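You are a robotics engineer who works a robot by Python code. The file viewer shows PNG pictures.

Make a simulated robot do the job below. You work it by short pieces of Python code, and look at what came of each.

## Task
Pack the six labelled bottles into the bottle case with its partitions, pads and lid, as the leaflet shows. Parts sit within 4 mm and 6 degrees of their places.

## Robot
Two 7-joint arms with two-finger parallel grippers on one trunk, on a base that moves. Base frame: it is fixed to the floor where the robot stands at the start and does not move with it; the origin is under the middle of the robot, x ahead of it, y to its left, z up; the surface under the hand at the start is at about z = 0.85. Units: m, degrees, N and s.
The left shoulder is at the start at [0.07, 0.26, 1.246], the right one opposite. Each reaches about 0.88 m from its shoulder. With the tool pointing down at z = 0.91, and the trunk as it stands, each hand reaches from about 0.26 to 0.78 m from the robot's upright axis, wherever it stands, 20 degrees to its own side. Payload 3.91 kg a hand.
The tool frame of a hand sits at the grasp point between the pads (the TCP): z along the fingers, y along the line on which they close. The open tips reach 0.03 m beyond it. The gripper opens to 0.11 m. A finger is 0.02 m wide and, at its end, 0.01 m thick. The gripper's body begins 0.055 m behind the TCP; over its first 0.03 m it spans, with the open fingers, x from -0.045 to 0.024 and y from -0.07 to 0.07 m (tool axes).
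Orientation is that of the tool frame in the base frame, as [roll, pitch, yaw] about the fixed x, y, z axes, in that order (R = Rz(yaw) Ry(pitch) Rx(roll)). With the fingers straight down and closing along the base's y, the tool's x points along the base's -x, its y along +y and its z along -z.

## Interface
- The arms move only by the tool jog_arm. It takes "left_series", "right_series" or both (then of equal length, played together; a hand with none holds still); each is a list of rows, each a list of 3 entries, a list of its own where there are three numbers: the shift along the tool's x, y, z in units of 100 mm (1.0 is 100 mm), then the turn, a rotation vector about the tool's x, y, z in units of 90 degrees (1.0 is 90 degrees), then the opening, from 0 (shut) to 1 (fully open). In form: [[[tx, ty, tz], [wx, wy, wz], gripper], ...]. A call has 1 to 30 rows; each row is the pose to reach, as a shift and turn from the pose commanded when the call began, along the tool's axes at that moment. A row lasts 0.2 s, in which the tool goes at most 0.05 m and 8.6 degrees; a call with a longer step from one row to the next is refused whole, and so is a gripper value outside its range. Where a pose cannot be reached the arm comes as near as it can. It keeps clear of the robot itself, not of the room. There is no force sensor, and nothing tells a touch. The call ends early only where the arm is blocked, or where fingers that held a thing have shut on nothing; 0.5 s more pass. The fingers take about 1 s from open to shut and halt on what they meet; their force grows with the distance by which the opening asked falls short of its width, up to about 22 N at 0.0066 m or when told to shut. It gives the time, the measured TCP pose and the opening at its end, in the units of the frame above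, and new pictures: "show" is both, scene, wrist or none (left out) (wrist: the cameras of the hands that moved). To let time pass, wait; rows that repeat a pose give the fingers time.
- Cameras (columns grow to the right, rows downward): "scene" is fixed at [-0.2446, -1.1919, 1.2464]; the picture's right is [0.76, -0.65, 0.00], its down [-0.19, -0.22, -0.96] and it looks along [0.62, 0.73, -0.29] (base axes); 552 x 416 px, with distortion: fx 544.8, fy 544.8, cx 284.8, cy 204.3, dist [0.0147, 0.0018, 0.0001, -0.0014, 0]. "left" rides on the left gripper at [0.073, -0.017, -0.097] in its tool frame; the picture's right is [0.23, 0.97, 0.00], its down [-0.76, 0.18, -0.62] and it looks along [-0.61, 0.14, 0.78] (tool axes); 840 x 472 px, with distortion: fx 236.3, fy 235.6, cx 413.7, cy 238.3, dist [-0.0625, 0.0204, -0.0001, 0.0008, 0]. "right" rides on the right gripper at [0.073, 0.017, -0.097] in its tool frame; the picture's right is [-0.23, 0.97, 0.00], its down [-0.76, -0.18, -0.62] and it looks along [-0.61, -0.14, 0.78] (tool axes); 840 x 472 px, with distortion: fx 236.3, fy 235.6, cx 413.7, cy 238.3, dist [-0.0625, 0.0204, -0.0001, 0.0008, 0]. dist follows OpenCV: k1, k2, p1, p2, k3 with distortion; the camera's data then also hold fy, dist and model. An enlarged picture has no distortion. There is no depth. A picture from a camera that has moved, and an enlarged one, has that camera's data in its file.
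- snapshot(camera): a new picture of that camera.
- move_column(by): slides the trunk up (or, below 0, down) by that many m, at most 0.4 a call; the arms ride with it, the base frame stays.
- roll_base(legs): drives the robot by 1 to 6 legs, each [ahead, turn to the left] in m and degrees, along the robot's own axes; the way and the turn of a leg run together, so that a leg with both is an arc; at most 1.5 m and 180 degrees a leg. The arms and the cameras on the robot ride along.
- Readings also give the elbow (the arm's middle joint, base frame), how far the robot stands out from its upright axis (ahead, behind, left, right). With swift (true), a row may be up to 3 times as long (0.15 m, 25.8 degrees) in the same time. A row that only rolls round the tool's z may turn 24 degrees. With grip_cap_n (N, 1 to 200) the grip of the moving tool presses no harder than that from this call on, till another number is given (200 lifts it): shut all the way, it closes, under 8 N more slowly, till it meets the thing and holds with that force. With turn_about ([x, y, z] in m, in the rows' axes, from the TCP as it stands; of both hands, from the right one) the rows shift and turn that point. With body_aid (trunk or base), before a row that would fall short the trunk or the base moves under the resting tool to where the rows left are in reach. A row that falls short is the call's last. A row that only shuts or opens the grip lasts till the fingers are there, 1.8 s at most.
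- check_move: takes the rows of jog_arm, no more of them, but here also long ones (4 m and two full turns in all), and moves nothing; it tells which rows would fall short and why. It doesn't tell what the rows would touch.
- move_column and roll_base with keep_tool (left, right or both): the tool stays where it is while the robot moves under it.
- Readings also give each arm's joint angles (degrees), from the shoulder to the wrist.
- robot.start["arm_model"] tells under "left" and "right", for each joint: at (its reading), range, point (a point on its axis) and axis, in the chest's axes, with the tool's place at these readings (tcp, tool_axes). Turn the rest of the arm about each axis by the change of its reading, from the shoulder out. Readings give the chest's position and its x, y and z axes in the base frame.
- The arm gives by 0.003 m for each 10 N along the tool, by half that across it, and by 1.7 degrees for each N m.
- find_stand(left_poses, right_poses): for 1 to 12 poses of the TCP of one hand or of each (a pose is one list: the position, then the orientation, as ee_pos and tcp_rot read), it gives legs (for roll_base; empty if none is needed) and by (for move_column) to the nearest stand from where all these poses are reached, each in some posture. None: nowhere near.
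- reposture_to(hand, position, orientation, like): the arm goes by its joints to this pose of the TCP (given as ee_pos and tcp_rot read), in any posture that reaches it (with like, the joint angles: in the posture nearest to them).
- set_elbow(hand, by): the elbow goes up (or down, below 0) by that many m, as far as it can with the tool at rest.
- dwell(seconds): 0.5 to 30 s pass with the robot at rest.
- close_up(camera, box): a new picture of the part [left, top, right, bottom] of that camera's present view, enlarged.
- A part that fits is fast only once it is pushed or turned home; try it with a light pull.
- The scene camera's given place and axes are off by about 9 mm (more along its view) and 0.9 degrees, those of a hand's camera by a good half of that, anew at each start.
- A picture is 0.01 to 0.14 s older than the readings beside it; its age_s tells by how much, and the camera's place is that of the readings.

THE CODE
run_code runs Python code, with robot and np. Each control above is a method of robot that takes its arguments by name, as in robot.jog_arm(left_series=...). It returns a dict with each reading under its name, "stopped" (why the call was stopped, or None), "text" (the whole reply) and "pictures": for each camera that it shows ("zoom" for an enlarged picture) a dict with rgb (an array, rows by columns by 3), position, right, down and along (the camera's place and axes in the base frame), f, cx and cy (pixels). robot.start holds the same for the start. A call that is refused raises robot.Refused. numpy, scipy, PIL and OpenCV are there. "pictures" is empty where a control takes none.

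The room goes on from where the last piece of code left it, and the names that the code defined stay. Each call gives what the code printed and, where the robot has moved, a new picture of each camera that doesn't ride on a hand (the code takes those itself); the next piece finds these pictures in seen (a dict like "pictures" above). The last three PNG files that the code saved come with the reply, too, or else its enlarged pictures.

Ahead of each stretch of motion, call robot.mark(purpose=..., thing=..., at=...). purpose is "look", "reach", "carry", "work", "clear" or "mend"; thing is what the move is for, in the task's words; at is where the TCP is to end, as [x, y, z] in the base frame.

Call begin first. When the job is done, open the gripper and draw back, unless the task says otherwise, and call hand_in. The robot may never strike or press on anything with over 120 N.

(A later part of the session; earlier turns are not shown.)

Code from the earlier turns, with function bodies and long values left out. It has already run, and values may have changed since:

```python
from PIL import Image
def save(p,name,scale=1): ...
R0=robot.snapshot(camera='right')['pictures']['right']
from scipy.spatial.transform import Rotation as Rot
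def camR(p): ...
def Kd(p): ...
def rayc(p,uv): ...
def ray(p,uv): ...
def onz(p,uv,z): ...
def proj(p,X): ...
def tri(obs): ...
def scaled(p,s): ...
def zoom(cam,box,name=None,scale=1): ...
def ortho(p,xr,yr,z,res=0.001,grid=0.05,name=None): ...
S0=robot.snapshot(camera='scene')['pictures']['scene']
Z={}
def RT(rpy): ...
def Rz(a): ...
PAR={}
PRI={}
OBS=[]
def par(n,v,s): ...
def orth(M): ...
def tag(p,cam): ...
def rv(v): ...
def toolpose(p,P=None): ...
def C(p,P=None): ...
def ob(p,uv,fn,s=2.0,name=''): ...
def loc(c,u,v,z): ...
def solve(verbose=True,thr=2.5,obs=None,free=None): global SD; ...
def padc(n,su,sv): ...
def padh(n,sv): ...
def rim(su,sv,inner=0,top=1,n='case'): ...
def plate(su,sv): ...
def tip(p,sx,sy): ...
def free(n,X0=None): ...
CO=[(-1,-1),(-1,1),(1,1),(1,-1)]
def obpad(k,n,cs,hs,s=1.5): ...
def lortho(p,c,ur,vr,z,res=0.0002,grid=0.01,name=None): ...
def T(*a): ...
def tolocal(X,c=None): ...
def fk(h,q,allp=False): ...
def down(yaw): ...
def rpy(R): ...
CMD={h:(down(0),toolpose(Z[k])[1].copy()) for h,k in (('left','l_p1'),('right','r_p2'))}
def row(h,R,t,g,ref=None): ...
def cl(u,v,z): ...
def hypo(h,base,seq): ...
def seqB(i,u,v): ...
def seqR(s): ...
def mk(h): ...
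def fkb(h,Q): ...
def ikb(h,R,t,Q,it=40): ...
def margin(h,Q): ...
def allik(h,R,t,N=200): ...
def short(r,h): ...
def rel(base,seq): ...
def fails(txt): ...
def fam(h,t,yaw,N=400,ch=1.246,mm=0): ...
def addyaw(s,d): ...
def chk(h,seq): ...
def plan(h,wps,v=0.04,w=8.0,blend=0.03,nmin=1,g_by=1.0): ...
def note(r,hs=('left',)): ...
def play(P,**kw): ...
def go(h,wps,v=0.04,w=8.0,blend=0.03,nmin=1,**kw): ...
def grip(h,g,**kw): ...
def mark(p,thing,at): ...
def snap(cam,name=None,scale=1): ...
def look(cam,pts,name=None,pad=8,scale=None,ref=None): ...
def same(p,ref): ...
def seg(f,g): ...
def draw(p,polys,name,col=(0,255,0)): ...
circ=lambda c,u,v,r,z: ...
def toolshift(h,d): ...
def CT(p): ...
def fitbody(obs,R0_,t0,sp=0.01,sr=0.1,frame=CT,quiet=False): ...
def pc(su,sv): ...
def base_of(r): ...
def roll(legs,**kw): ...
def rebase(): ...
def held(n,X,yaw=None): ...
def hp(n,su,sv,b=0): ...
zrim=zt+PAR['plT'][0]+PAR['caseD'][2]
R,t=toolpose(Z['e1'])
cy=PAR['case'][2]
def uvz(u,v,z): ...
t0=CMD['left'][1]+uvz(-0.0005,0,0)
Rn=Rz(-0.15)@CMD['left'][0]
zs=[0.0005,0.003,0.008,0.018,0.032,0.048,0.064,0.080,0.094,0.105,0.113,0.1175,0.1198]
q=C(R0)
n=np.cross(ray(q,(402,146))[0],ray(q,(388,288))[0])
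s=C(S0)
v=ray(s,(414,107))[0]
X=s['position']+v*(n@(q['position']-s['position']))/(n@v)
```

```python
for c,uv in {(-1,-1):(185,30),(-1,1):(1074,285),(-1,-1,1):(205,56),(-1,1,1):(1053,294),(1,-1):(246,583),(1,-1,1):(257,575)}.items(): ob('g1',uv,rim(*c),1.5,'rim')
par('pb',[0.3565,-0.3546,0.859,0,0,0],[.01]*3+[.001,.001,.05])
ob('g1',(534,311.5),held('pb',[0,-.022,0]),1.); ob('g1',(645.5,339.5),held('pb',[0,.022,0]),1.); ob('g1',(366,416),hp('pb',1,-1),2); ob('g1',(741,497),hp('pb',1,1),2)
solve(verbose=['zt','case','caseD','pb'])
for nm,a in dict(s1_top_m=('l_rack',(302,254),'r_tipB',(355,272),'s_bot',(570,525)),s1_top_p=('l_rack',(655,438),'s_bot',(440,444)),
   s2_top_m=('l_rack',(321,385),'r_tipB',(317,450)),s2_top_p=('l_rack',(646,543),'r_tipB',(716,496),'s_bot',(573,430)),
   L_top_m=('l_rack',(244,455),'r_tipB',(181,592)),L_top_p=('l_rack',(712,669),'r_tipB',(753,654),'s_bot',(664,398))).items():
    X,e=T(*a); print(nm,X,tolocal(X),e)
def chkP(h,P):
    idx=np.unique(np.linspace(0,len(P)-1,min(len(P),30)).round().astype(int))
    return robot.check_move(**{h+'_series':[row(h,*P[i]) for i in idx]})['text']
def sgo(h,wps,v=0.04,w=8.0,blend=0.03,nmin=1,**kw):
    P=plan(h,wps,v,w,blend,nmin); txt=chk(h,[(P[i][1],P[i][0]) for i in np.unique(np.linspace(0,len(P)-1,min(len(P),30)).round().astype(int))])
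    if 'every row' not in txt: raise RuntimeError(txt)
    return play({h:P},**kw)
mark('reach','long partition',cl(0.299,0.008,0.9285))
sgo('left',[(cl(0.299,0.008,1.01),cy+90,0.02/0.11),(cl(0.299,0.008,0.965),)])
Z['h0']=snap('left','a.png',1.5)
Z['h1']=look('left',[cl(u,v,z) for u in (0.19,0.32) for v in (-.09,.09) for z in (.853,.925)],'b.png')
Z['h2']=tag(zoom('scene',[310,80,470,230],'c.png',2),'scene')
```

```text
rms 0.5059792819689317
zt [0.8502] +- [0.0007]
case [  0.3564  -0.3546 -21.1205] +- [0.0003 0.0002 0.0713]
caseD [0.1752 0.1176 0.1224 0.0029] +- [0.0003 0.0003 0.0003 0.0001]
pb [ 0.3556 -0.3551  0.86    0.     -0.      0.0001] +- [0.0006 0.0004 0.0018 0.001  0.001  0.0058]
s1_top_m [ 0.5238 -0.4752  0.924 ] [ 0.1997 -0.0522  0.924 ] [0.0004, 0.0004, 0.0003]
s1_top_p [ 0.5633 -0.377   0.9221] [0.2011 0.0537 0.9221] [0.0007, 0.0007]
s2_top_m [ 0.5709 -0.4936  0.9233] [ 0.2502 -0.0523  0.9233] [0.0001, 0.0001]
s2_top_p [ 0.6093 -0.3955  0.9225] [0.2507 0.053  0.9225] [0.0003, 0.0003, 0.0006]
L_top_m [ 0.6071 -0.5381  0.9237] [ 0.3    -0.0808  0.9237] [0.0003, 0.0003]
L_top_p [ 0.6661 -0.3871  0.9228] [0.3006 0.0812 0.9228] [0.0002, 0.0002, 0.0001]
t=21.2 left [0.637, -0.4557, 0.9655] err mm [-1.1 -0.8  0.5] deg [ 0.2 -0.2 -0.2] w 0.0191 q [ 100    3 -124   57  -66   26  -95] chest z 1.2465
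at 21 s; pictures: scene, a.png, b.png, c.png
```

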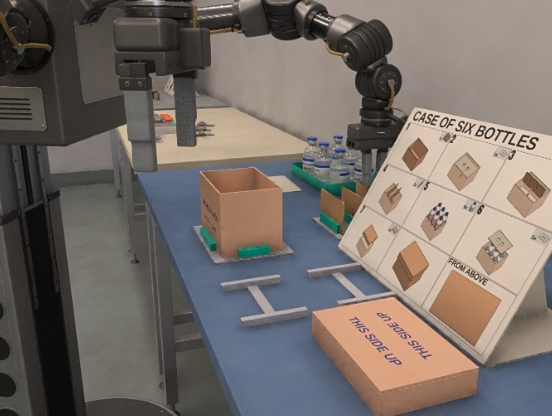

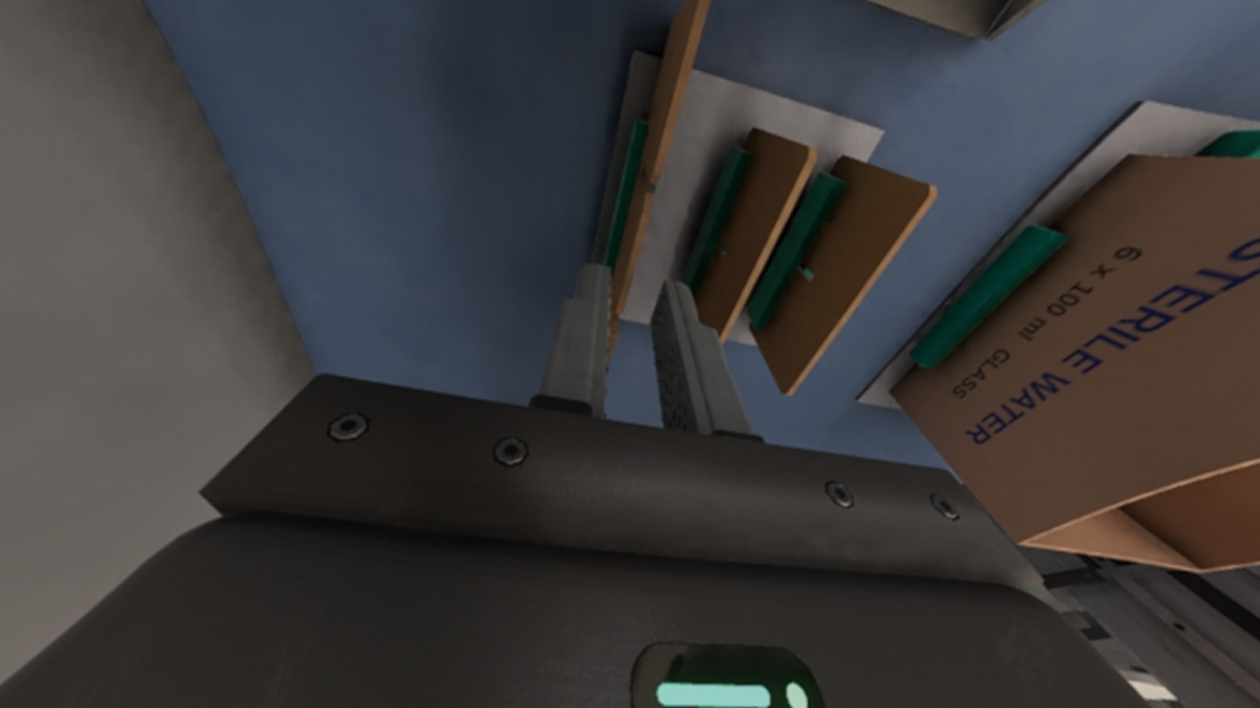

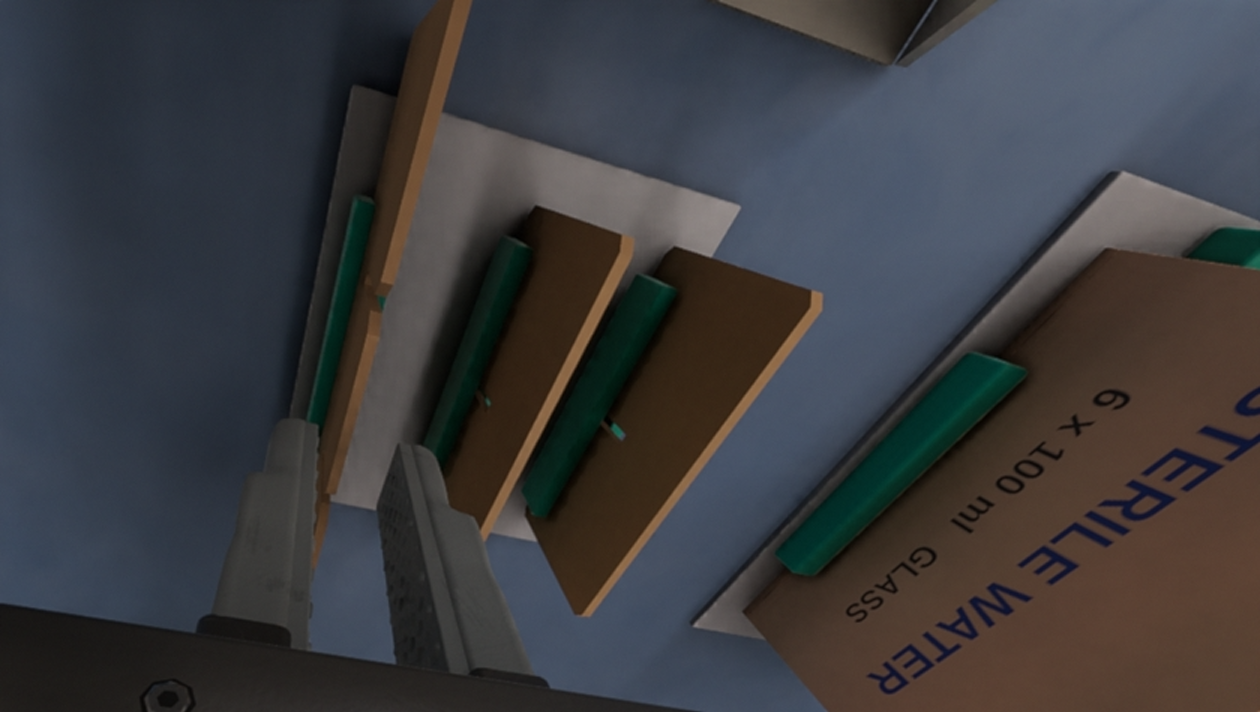

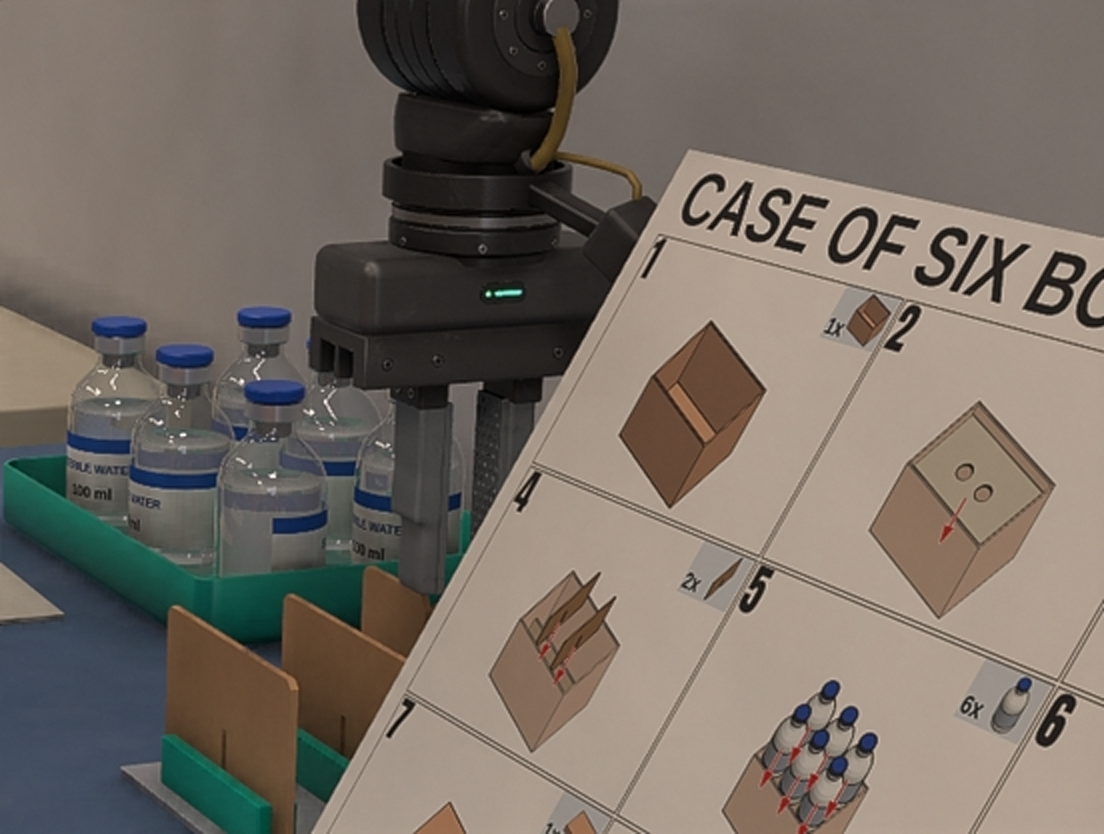

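```python
par('ptD',[0.0025,0.07,0.167,0.109,0.003,0.0286,0.0036,0.005],[.001,.003,.003,.003,.001,.002,.001,.002])
for n,u in (('s1',.2),('s2',.25),('lg',.3)): par(n,np.r_[cl(u,0,0.8535),0,0,0],[.005,.005,.001,.002,.002,.03])
for n in ('s1','s2','lg'): PRI[n][1][3:5]=0.02
def ptX(kind,what,su,sv):
    def f(P):
        T_,H,LL,LS,c,s,sw,cs=P['ptD']; L=(LL if kind=='L' else LS)/2
        y,z={'top':(L-c,H),'topc':(L,H-c),'botc':(L,c),'bot':(L-c,0),'so':(s+sw/2+cs,H),'si':(s-sw/2-cs,H),'soc':(s+sw/2,H-cs),'sic':(s-sw/2,H-cs),
             'seo':(s+sw/2,H/2),'sei':(s-sw/2,H/2),'se':(sw/2,H/2),'sm':(sw/2+cs,0),'smc':(sw/2,cs)}[what]
        return np.array([su*T_/2,sv*y,z])
    return f
def pt(n,what,su,sv,yaw=None): return held(n,ptX('L' if n.startswith('lg') else 'S',what,su,sv),yaw)
def outline(kind,su):
    if kind=='L': a=['bot','botc','topc','top','so','soc','seo','sei','sic','si']
    else: a=['se','smc','sm','bot','botc','topc','top']
    return np.array([ptX(kind,w,su,1)(PAR) for w in a]+[ptX(kind,w,su,-1)(PAR) for w in a[::-1]])
def place(n,X,yaw=None): return PAR[n][:3]+X@(rv(PAR[n][3:])@Rz(cy if yaw is None else yaw)).T
for n,w,su,sv,uv in [('s1','top',1,-1,(810,307)),('s1','top',-1,-1,(821,309)),('s1','topc',1,-1,(811,290)),('s1','topc',-1,-1,(823,293)),('s1','top',1,1,(581,616)),('s1','top',-1,1,(591,616)),
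   ('s2','top',1,-1,(620,252)),('s2','top',-1,-1,(633,255)),('s2','topc',1,-1,(621,234)),('s2','topc',-1,-1,(634,238)),
   ('s1','botc',1,-1,(674,247)),('s2','botc',1,-1,(536,206)),
   ('lg','so',1,-1,(379,283)),('lg','so',-1,-1,(393,286)),('lg','si',1,-1,(364,334)),('lg','si',-1,-1,(377,337)),('lg','si',1,1,(325,492)),('lg','si',-1,1,(337,494))]:
    ob('h1',uv,pt(n,w,su,sv),1.5,n+w)
ob('h1',[(452,2)],seg(pt('lg','top',1,-1),pt('lg','top',1,1))); ob('h1',[(471,2)],seg(pt('lg','top',-1,-1),pt('lg','top',-1,1)))
ob('h1',(741,206),free('rk1')); ob('h1',(1121,172),plate(1,-1)); ob('h1',(696,627),plate(1,1))
for n,w,su,sv,uv in [('s1','top',1,-1,(355,277)),('s2','top',1,-1,(317,454)),('s2','top',1,1,(716,501)),('lg','top',1,-1,(180,596)),('lg','top',1,1,(753,658)),
   ('lg','so',1,-1,(347,613)),('lg','si',1,-1,(389,618)),('lg','si',1,1,(551,636)),('lg','so',1,1,(592,641)),('lg','botc',-1,-1,(175,452)),('s2','botc',-1,-1,(296,320)),('s1','botc',-1,-1,(329,153))]:
    ob('r_tipB',uv,pt(n,w,su,sv),2,n+w)
for n,w,su,sv,uv in [('s1','top',1,-1,(789,416)),('s2','top',1,-1,(770,541)),('lg','so',1,-1,(887,596)),('lg','so',1,1,(1184,475))][:2]:
    ob('g2',uv,pt(n,w,su,sv),2,n+w)
ob('g2',(438,336),free('rk1')); ob('g2',(273,124),plate(1,-1)); ob('g2',(955,82),rim(1,-1))
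for n,w,su,sv,uv in [('s1','top',1,1,(653,441)),('s2','top',1,1,(645,546)),('lg','top',1,1,(711,671)),('lg','top',1,-1,(243,458)),('s1','top',1,-1,(302,259)),('s2','top',1,-1,(320,389))]:
    ob('l_rack',uv,pt(n,w,su,sv),2,n+w)
solve(verbose=['m_left','zt','case','ptD','s1','s2','lg'])
cy=PAR['case'][2]
for n in ('s1','s2','lg'): print(n,tolocal(PAR[n][:3]),tolocal(place(n,np.array([0,0,.07]))),np.degrees(PAR[n][5]))
R,t=toolpose(Z['h1']); print(tolocal(t),tolocal(CMD['left'][1]),rpy(R))
polys=[place(n,outline('L' if n=='lg' else 'S',su)) for n in ('s1','s2','lg') for su in (1,-1)]
draw(Z['h1'],polys,'a.png'); draw(Z['r_tipB'],polys,'b.png')
Z['h3']=tag(zoom('scene',[305,175,397,244],'c.png',2),'scene')
```

```text
rms 0.5095795722253246
  off s_rh:tip [421. 715.] [6.4369 0.8861]
m_left [-0.0044  0.0033  0.0085 -0.0016  0.0033  0.0007] +- [0.0002 0.0003 0.0005 0.0012 0.001  0.0009]
zt [0.8496] +- [0.0006]
case [  0.3562  -0.3546 -21.1356] +- [0.0003 0.0002 0.064 ]
ptD [0.0032 0.0687 0.1684 0.1114 0.0029 0.0287 0.0035 0.0041] +- [0.0002 0.0006 0.0007 0.0004 0.0002 0.0002 0.001  0.0005]
s1 [ 0.5433 -0.4267  0.854  -0.0067 -0.0076  0.0041] +- [0.0006 0.0004 0.0006 0.0047 0.0067 0.0051]
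s2 [ 0.5898 -0.4448  0.8542 -0.0046 -0.004   0.0014] +- [0.0006 0.0005 0.0006 0.0051 0.0068 0.006 ]
lg [ 0.6365 -0.4631  0.854  -0.0044 -0.0018 -0.0008] +- [0.0008 0.0005 0.0006 0.0055 0.011  0.0033]
s1 [0.2005 0.0002 0.854 ] [0.1998 0.0004 0.924 ] 0.23647022997901454
s2 [0.2504 0.0002 0.8542] [0.25   0.0004 0.9242] 0.08025756493560163
lg [ 0.3006 -0.0001  0.854 ] [0.3004 0.0001 0.924 ] -0.04847903867657595
[0.2989 0.0072 0.9642] [0.2992 0.0082 0.965 ] [-179.91640152161906, 0.24383641090546504, -111.40896110694355]
at 21 s; pictures: a.png, b.png, c.png
```

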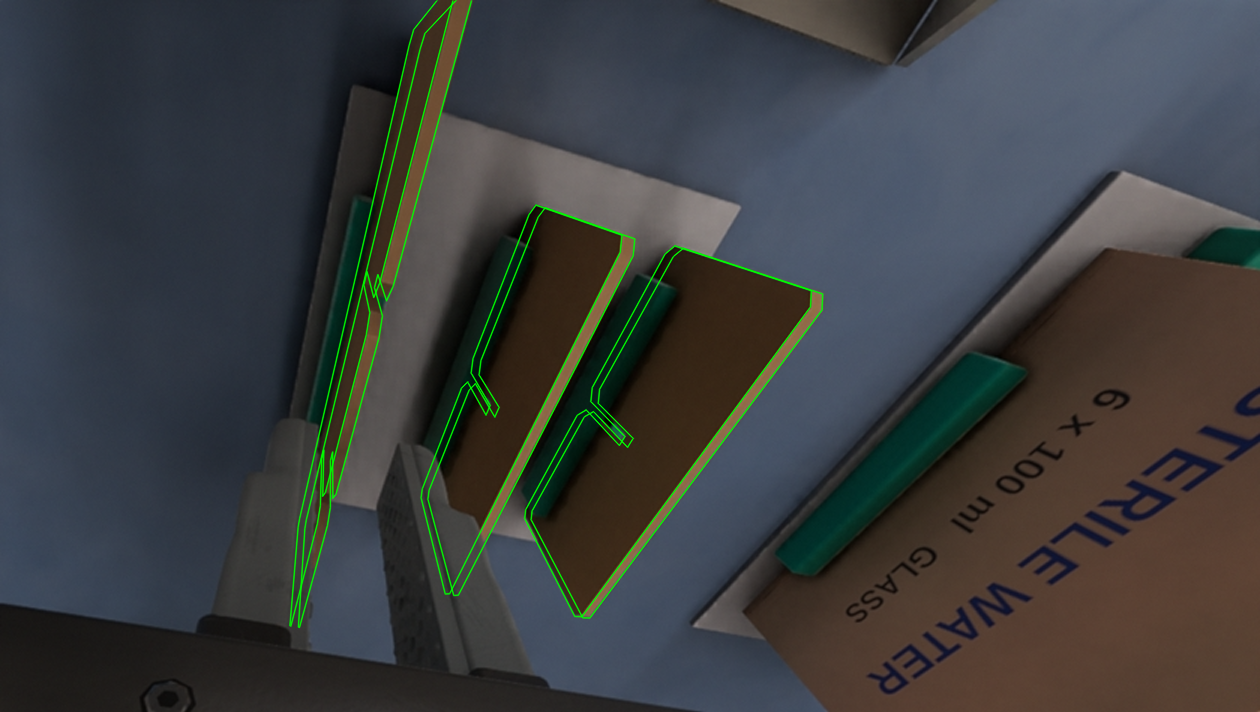

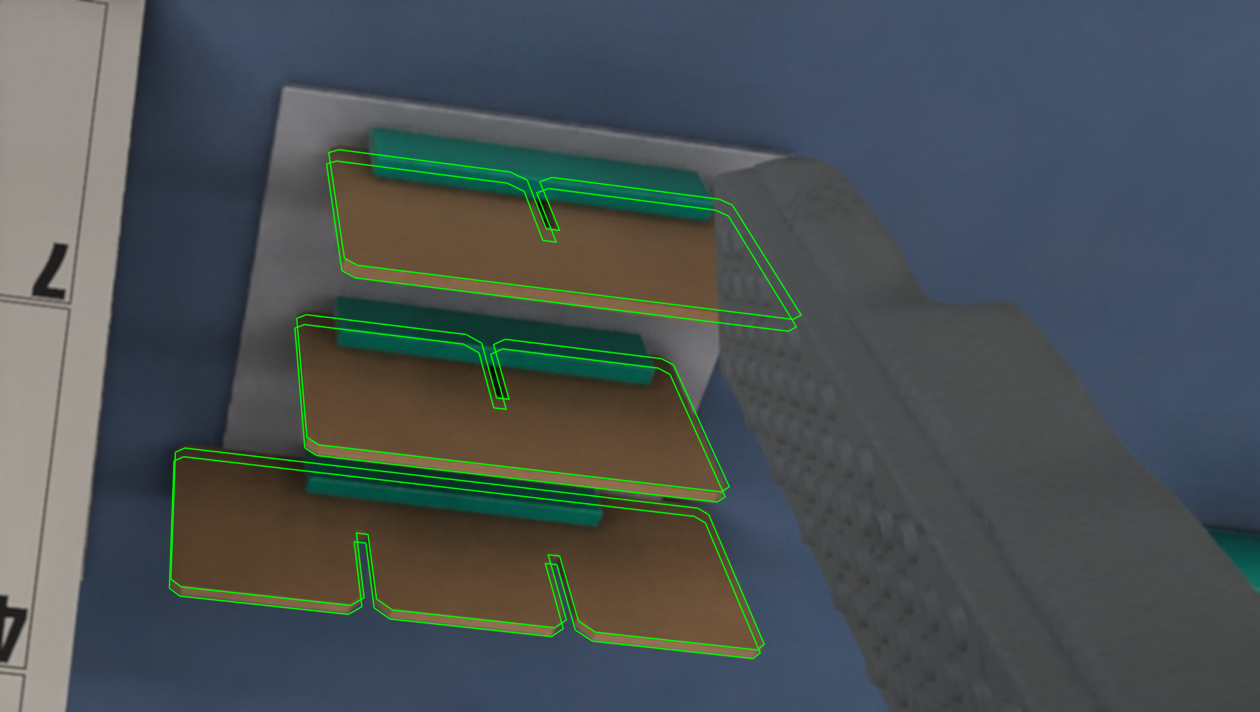

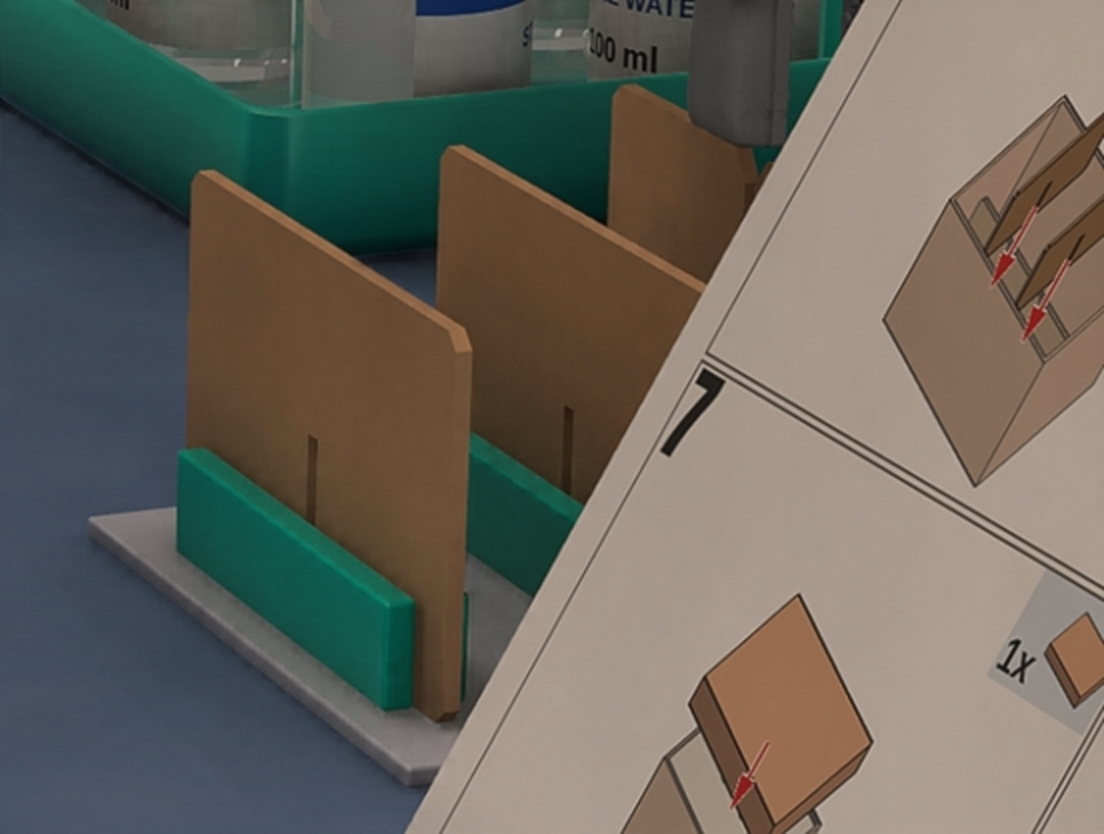

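```python
tgt=CMD['left'][1]+uvz(0.0013,0,-0.036)
mark('reach','long partition',tgt)
go('left',[(tgt,Rz(0.2)@CMD['left'][0],0.014/0.11)],v=0.015)
grip('left',0.0,grip_cap_n=15)
Z['i0']=snap('left'); print(tolocal(Z['i0']['tt']))
t0=CMD['left'][1].copy()
mark('carry','long partition',cl(0,0.007,0.935))
up=zrim+0.012-0.8535
sgo('left',[(t0+[0,0,up+0.008],),(t0+uvz(-0.3003,0,up+0.008),),(t0+uvz(-0.3003,0,up-0.006),)],v=0.035,blend=0.04)
Z['i1']=look('left',[cl(a*.06,b*.09,z) for a,b in CO for z in (zrim,zrim+0.03)],'a.png')
Z['i2']=tag(zoom('scene',[190,120,300,205],'b.png',2),'scene')
```

```text
t=22.6 left [0.6388, -0.4568, 0.928] err mm [-0.6 -1.5 -1. ] deg [-0.2  0.2  0. ] w 0.0131 q [  96    3 -125   55  -64   24  -95] chest z 1.2451 
t=23.5 left [0.6385, -0.4567, 0.9296] err mm [-0.9 -1.4  0.6] deg [-0.2  0.2  0. ] w 0.0021 q [  96    3 -125   55  -64   24  -95] chest z 1.2451 
[0.2993 0.0066 0.9293]
t=27.0 left [0.3584, -0.3484, 1.0573] err mm [-0.9 -1.3 -0.1] deg [-0.1  0.3  0. ] w 0.0021 q [ 115   -2 -103  116  -67   17  -34] chest z 1.2469
at 27 s; pictures: scene, a.png, b.png
```

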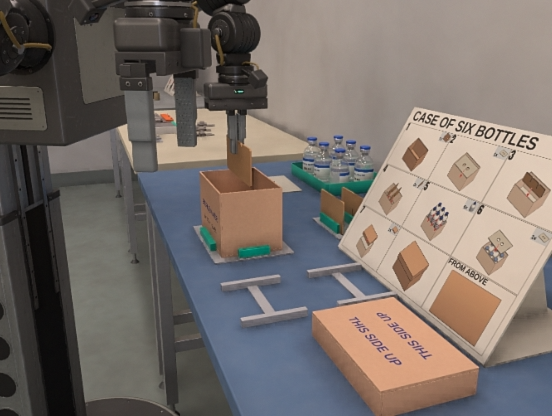

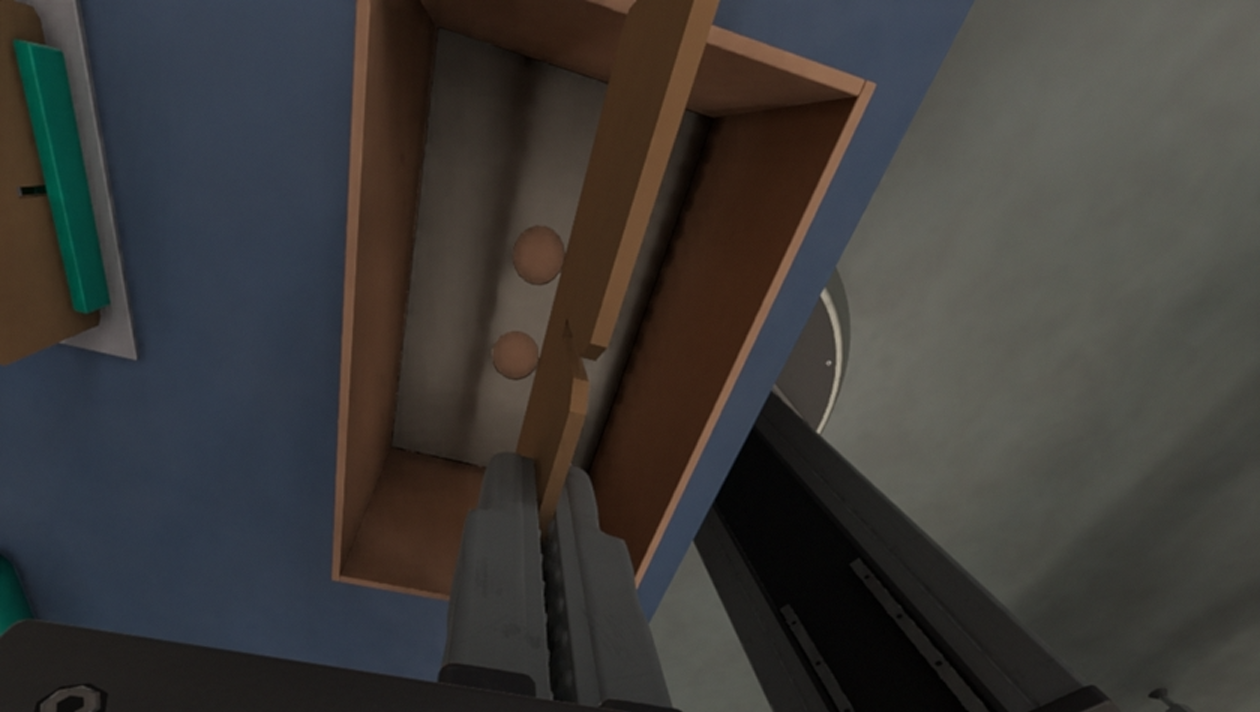

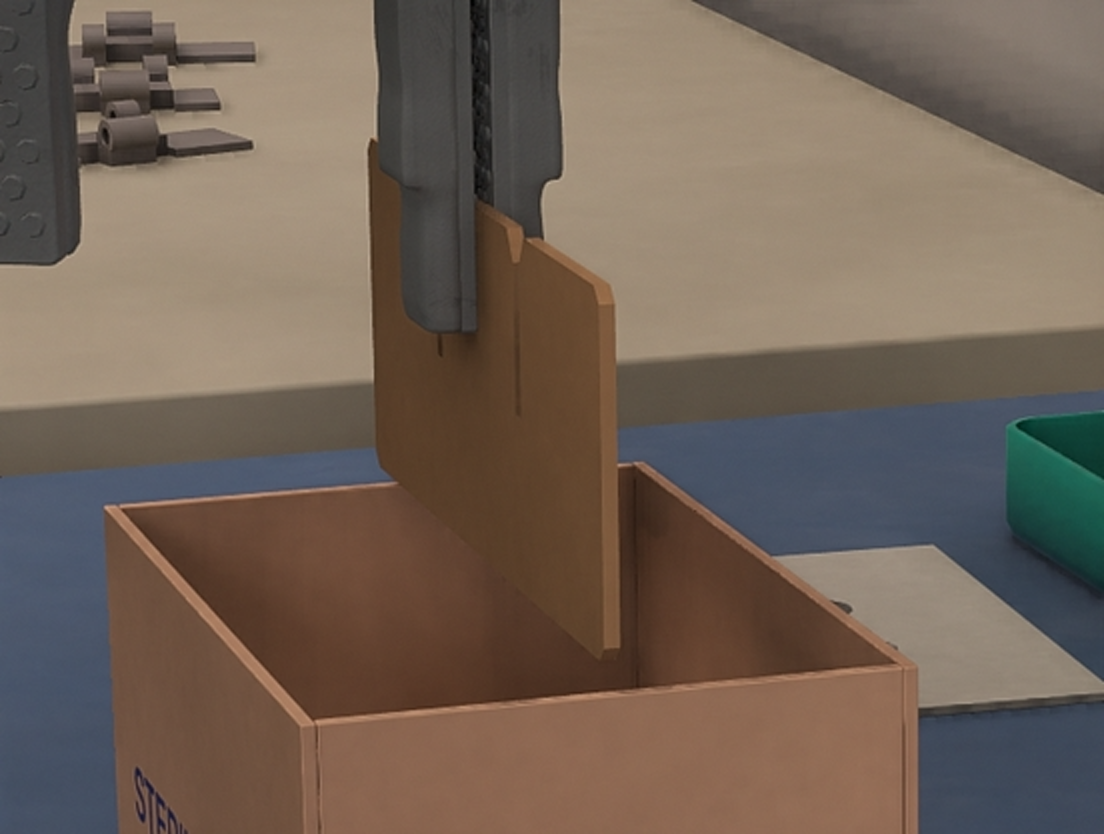

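```python
par('lg1',np.r_[cl(0,0,0.982),0,0,0],[.005,.005,.003,.02,.02,.03])
for w,su,sv,uv in [('so',1,-1,(590,344)),('so',-1,-1,(607,348)),('soc',1,-1,(581,356)),('soc',-1,-1,(596,360)),('si',1,-1,(570,411)),('si',-1,-1,(586,414)),('sic',1,-1,(574,378)),('sic',-1,-1,(588,381))]:
    ob('i1',uv,pt('lg1',w,su,sv),1.5,w)
ob('i1',[(692,2)],seg(pt('lg1','top',1,-1),pt('lg1','top',1,1))); ob('i1',[(718,2)],seg(pt('lg1','top',-1,-1),pt('lg1','top',-1,1)))
ob('i1',[(606,90),(518,448)],seg(pt('lg1','bot',1,-1),pt('lg1','bot',1,1))); ob('i1',(627,14),pt('lg1','bot',1,-1),2.5,'bot')
for c,uv in {(-1,-1):(876,85),(-1,-1,1):(858,96),(1,1):(332,581),(1,1,1):(341,575)}.items(): ob('i1',uv,rim(*c),1.5,'rim')
ob('i1',[(358,2)],seg(rim(1,1),rim(1,-1))); ob('i1',[(713,26)],seg(rim(-1,-1),rim(1,-1)))
ob('i1',(539,255),held('pb',[0,-.022,0]),1.5); ob('i1',(515.5,355),held('pb',[0,.022,0]),1.5); ob('i1',(135,359),free('rk2'))
for w,su,sv,uv in [('topc',-1,-1,(599,306)),('topc',1,-1,(615,305)),('top',-1,-1,(594,287)),('top',1,-1,(610,285)),('botc',-1,-1,(604,650)),('botc',1,-1,(620,648)),('bot',-1,-1,(599,660)),('botc',-1,1,(377,453)),('bot',-1,1,(381,468)),('topc',-1,1,(367,150)),('top',-1,1,(371,138)),('so',-1,-1,(526,239))]:
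    ob('i2',uv,pt('lg1',w,su,sv),1.5,w)
for c,uv in {(-1,1):(104,506),(-1,-1):(301,727),(1,-1):(917,667),(1,1):(644,461),(-1,1,1):(121,508),(-1,-1,1):(314,719),(1,-1,1):(896,663)}.items(): ob('i2',uv,rim(*c),1.5,'rim')
solve(verbose=['zt','case','caseD','ptD','pb','lg1'])
cy=PAR['case'][2]; zt=PAR['zt'][0]; zrim=zt+PAR['plT'][0]+PAR['caseD'][2]
def rep(n,p=None):
    print(n,'uvz',tolocal(PAR[n][:3]),'rot about u,v,z',np.degrees(Rz(cy).T@PAR[n][3:]))
    if p is not None:
        R,t=toolpose(Z[p]); print('tool',tolocal(t),'cmd',tolocal(CMD[Z[p]['cam']][1]),'tool rot vs cmd',np.degrees(Rz(cy).T@Rot.from_matrix(R@CMD[Z[p]['cam']][0].T).as_rotvec()),'yaw',rpy(R)[2],'in tool',R.T@(PAR[n][:3]-t))
rep('lg1','i1'); print(zrim)
```

```text
rms 0.6879596256078379
  off i1:bot [627.  14.] [-2.2406 11.5158]
  off i2:rim [104. 506.] [3.8885 0.1163]
zt [0.85] +- [0.0005]
case [  0.3559  -0.3547 -21.0902] +- [0.0002 0.0002 0.062 ]
caseD [0.1752 0.1173 0.1226 0.0029] +- [0.0003 0.0002 0.0003 0.0001]
ptD [0.003  0.0697 0.169  0.1113 0.0029 0.0287 0.0036 0.0041] +- [0.0001 0.0002 0.0006 0.0004 0.0001 0.0002 0.0003 0.0002]
pb [ 0.3553 -0.3554  0.8594  0.     -0.      0.0004] +- [0.0004 0.0003 0.0013 0.001  0.001  0.0056]
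lg1 [ 0.3556 -0.3553  0.9811  0.001   0.0066  0.0023] +- [0.0003 0.0003 0.0004 0.0016 0.0025 0.0017]
lg1 uvz [-0.0001 -0.0007  0.9811] rot about u,v,z [-0.082   0.3757  0.1311]
tool [0.0003 0.0076 1.0567] cmd [0.0004 0.0083 1.0574] tool rot vs cmd [-0.0923  0.1702  0.0028] yaw -110.91237598040222 in tool [0.0082 0.0002 0.0757]
0.9758655539560521
at 27 s; pictures: none, as the robot has not moved
```

```python
OBS[:]=[o for o in OBS if o[4]!='i1:bot']
def adjust(h,pivot,rot_uvz_deg,shift_uvz):
    dR=rv(uvz(*np.radians(rot_uvz_deg))); R,t=CMD[h]
    return dR@R, pivot+dR@(t-pivot)+uvz(*shift_uvz)
Rn,t0=adjust('left',PAR['lg1'][:3],[0.08,-0.3,-0.1],[0.0001,0.0007,0])
zs=[0.001,0.004,0.008,0.015,0.028,0.046,0.064,0.082,0.097,0.108,0.115,0.119,0.1212,0.1224]
play({'left':[(Rn,t0-[0,0,z],0.0) for z in zs]})
Z['j1']=tag(zoom('left',[200,0,700,300],'a.png',1.5),'left')
Z['j2']=tag(zoom('scene',[190,120,300,205],'b.png',2),'scene')
```

```text
t=30.0 left [0.3586, -0.3476, 0.9355] err mm [-0.6 -1.2  0.4] deg [-0.1  0.3 -0.4] w 0.0021 q [ 102   -6 -114  112  -63    2  -37] chest z 1.2457
at 30 s; pictures: scene, a.png, b.png
```

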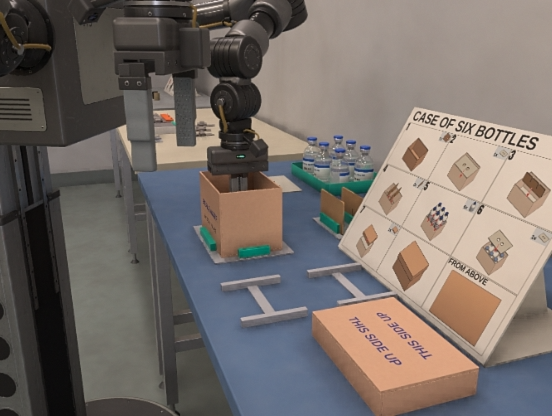

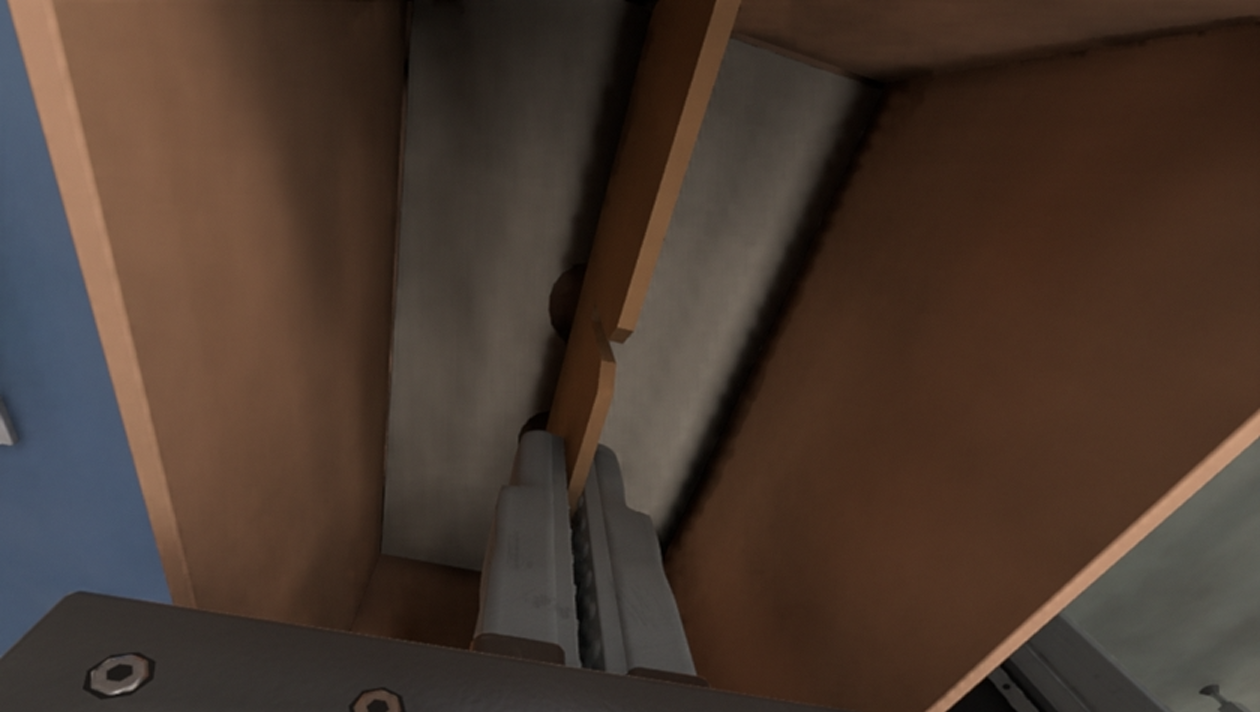

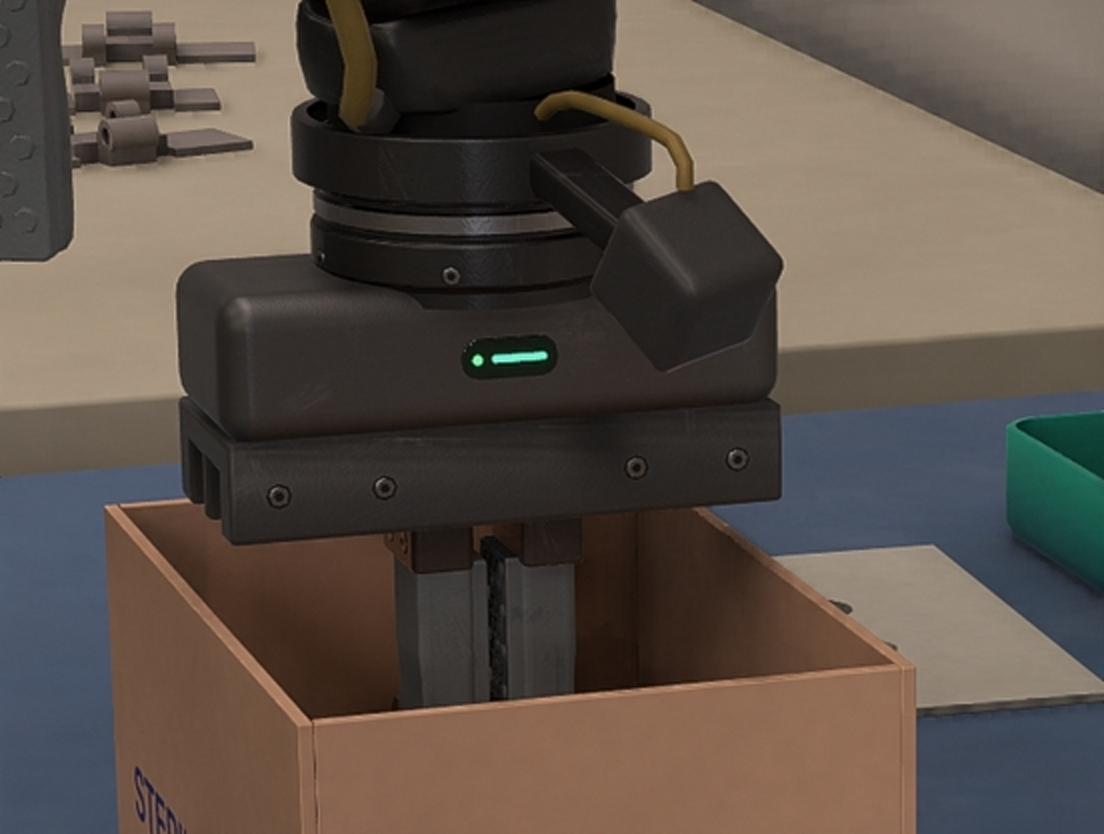

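```python
def bright(p,name,g=0.55):
    Image.fromarray((255*(p['rgb']/255.)**g).astype(np.uint8)).save(name)
Z['j3']=tag(zoom('left',[340,0,580,135],None,1.5),'left'); bright(Z['j3'],'a.png')
Z['j4']=tag(zoom('left',[300,120,540,255],None,1.5),'left'); bright(Z['j4'],'b.png')
par('lg2',np.r_[cl(0,0,0.859),0,0,0],[.005,.005,.003,.02,.02,.03])
for w,su,sv,uv in [('so',1,-1,(616,327)),('so',-1,-1,(633,331)),('soc',1,-1,(608,339)),('soc',-1,-1,(623,343)),('si',1,-1,(597,392)),('si',-1,-1,(613,395)),('sic',1,-1,(601,360)),('sic',-1,-1,(615,363))]:
    ob('j1',uv,pt('lg2',w,su,sv),1.5,w)
ob('j1',[(715,2)],seg(pt('lg2','top',1,-1),pt('lg2','top',1,1))); ob('j1',[(740,2)],seg(pt('lg2','top',-1,-1),pt('lg2','top',-1,1)))
ob('j1',[(655,2),(546,430)],seg(pt('lg2','bot',1,-1),pt('lg2','bot',1,1)))
ob('j1',(383,553),hp('pb',1,1)); ob('j1',[(412,10)],seg(hp('pb',1,1),hp('pb',1,-1))); ob('j1',[(731,39),(855,81)],seg(hp('pb',-1,-1),hp('pb',1,-1)))
ob('j1',[(12,2),(173,604)],seg(rim(1,1),rim(1,-1))); ob('j1',[(1258,437),(948,710)],seg(rim(-1,1),rim(-1,-1)))
R,t=toolpose(Z['i1']); inT=(R.T@rv(PAR['lg1'][3:])@Rz(cy),R.T@(PAR['lg1'][:3]-t))
solve(verbose=['pb','lg2'],free=['pb','lg2',Z['j1']['stop']])
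rep('lg2','j1'); R,t=toolpose(Z['j1']); print('if no slip',tolocal(t+R@inT[1]),np.degrees(Rot.from_matrix(Rz(cy).T@R@inT[0]).as_rotvec()))
print(rayc(Z['i1'],[(590,344),(570,411),(692,2)]),rayc(Z['j1'],[(616,327),(597,392),(715,2)]))
```

```text
rms 0.6612249504934847
  off i2:rim [104. 506.] [3.8885 0.1163]
pb [ 0.3556 -0.3553  0.859   0.     -0.0001 -0.0006] +- [0.0003 0.0002 0.0008 0.001  0.001  0.0037]
lg2 [ 0.3568 -0.3575  0.8602 -0.0207  0.0099 -0.0067] +- [0.0007 0.0015 0.0018 0.0182 0.0097 0.0052]
lg2 uvz [ 0.0018 -0.0022  0.8602] rot about u,v,z [-1.313   0.1035 -0.3814]
tool [0.0017 0.0077 0.9358] cmd [0.0001 0.0089 0.9351] tool rot vs cmd [-0.1324  0.234  -0.4084] yaw -111.42352367286117 in tool [ 0.0099 -0.0001  0.0756]
if no slip [ 0.0016 -0.0006  0.8601] [-0.0427  0.1389 -0.3798]
[[ 0.1357 -0.4455  1.    ]
 [ 0.0998 -0.3254  1.    ]
 [ 0.3185 -1.0584  1.    ]] [[ 0.1337 -0.4463  1.    ]
 [ 0.0981 -0.3245  1.    ]
 [ 0.3191 -1.0549  1.    ]]
at 30 s; pictures: a.png, b.png
```

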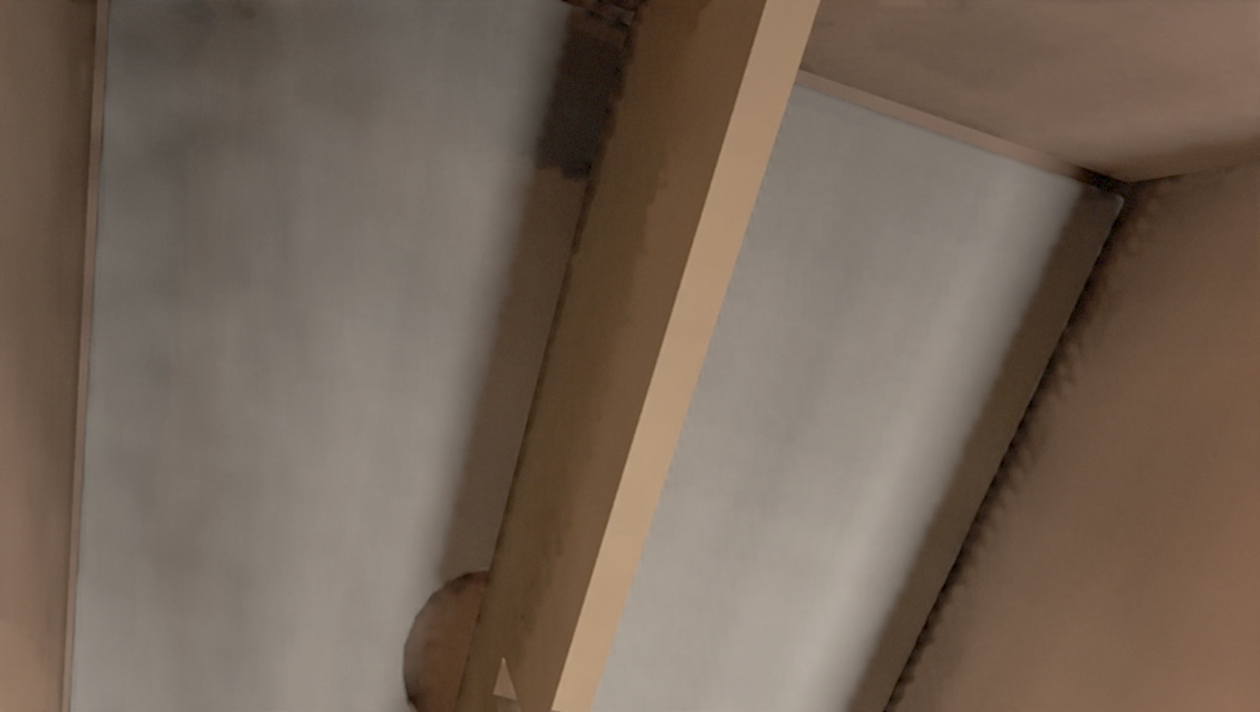

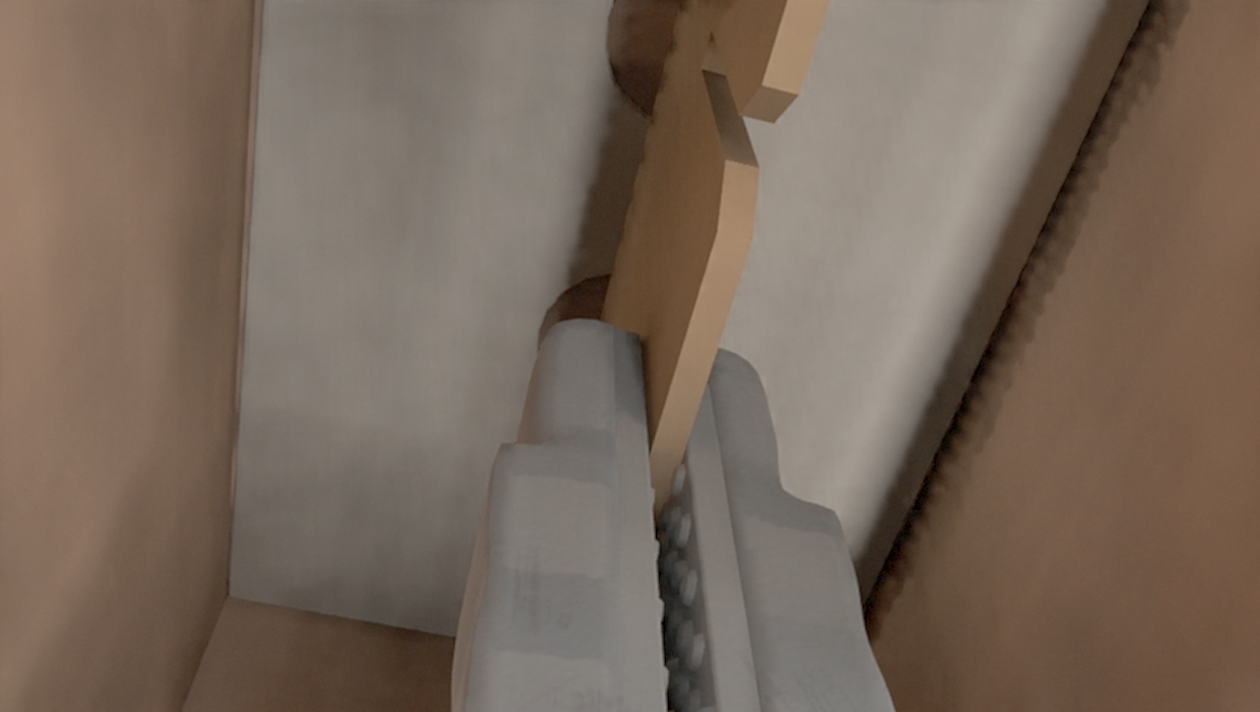

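```python
ob('j3',(1123,197),hp('pb',-1,-1),2); ob('j3',[(797,86)],seg(hp('pb',-1,-1),hp('pb',1,-1))); ob('j3',[(109,4),(71,705)],seg(hp('pb',1,1),hp('pb',1,-1)))
ob('j4',(231,596),hp('pb',1,1),2); ob('j4',[(453,636)],seg(hp('pb',-1,1),hp('pb',1,1))); ob('j4',[(1146,4),(864,606)],seg(hp('pb',-1,1),hp('pb',-1,-1))); ob('j3',[(886,708)],seg(hp('pb',-1,1),hp('pb',-1,-1)))
solve(verbose=['pb','lg2'],free=['pb','lg2',Z['j1']['stop']])
R,t=toolpose(Z['j1']); foot=t+R@inT[1]; print('foot',tolocal(foot),np.degrees(Rot.from_matrix(Rz(cy).T@R@inT[0]).as_rotvec()),'gap',foot[2]-PAR['pb'][2],tolocal(PAR['pb'][:3]))
```

```text
rms 0.6628219655572033
  off i2:rim [104. 506.] [3.8885 0.1163]
pb [ 0.3556 -0.3554  0.8598 -0.0001  0.0001 -0.0031] +- [0.0002 0.0002 0.0003 0.001  0.001  0.0018]
lg2 [ 0.3567 -0.3576  0.8602 -0.0205  0.01   -0.0065] +- [0.0007 0.0015 0.0018 0.0182 0.0097 0.0052]
foot [ 0.0015 -0.0007  0.8601] [-0.0343  0.1473 -0.3672] gap 0.0003519245111714975 [-0.0001 -0.0007  0.8598]
at 30 s; pictures: none, as the robot has not moved
```

```python
Rn,t0=adjust('left',foot,[0,-0.05,0.3],[-0.0013,0.0003,0])
play({'left':[(Rn,t0-[0,0,z],0.0) for z in (0,0.0003,0.0009)]})
Z['k3']=tag(zoom('left',[340,0,580,135],None,1.5),'left'); bright(Z['k3'],'a.png')
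Z['k4']=tag(zoom('left',[300,120,540,255],None,1.5),'left'); bright(Z['k4'],'b.png')
```

```text
t=30.7 left [0.3589, -0.347, 0.9359] err mm [ 0.9 -1.4  1.7] deg [-0.2  0.2 -0.2] w 0.0021 q [ 102   -6 -114  112  -63    2  -36] chest z 1.2444
at 31 s; pictures: scene, a.png, b.png
```

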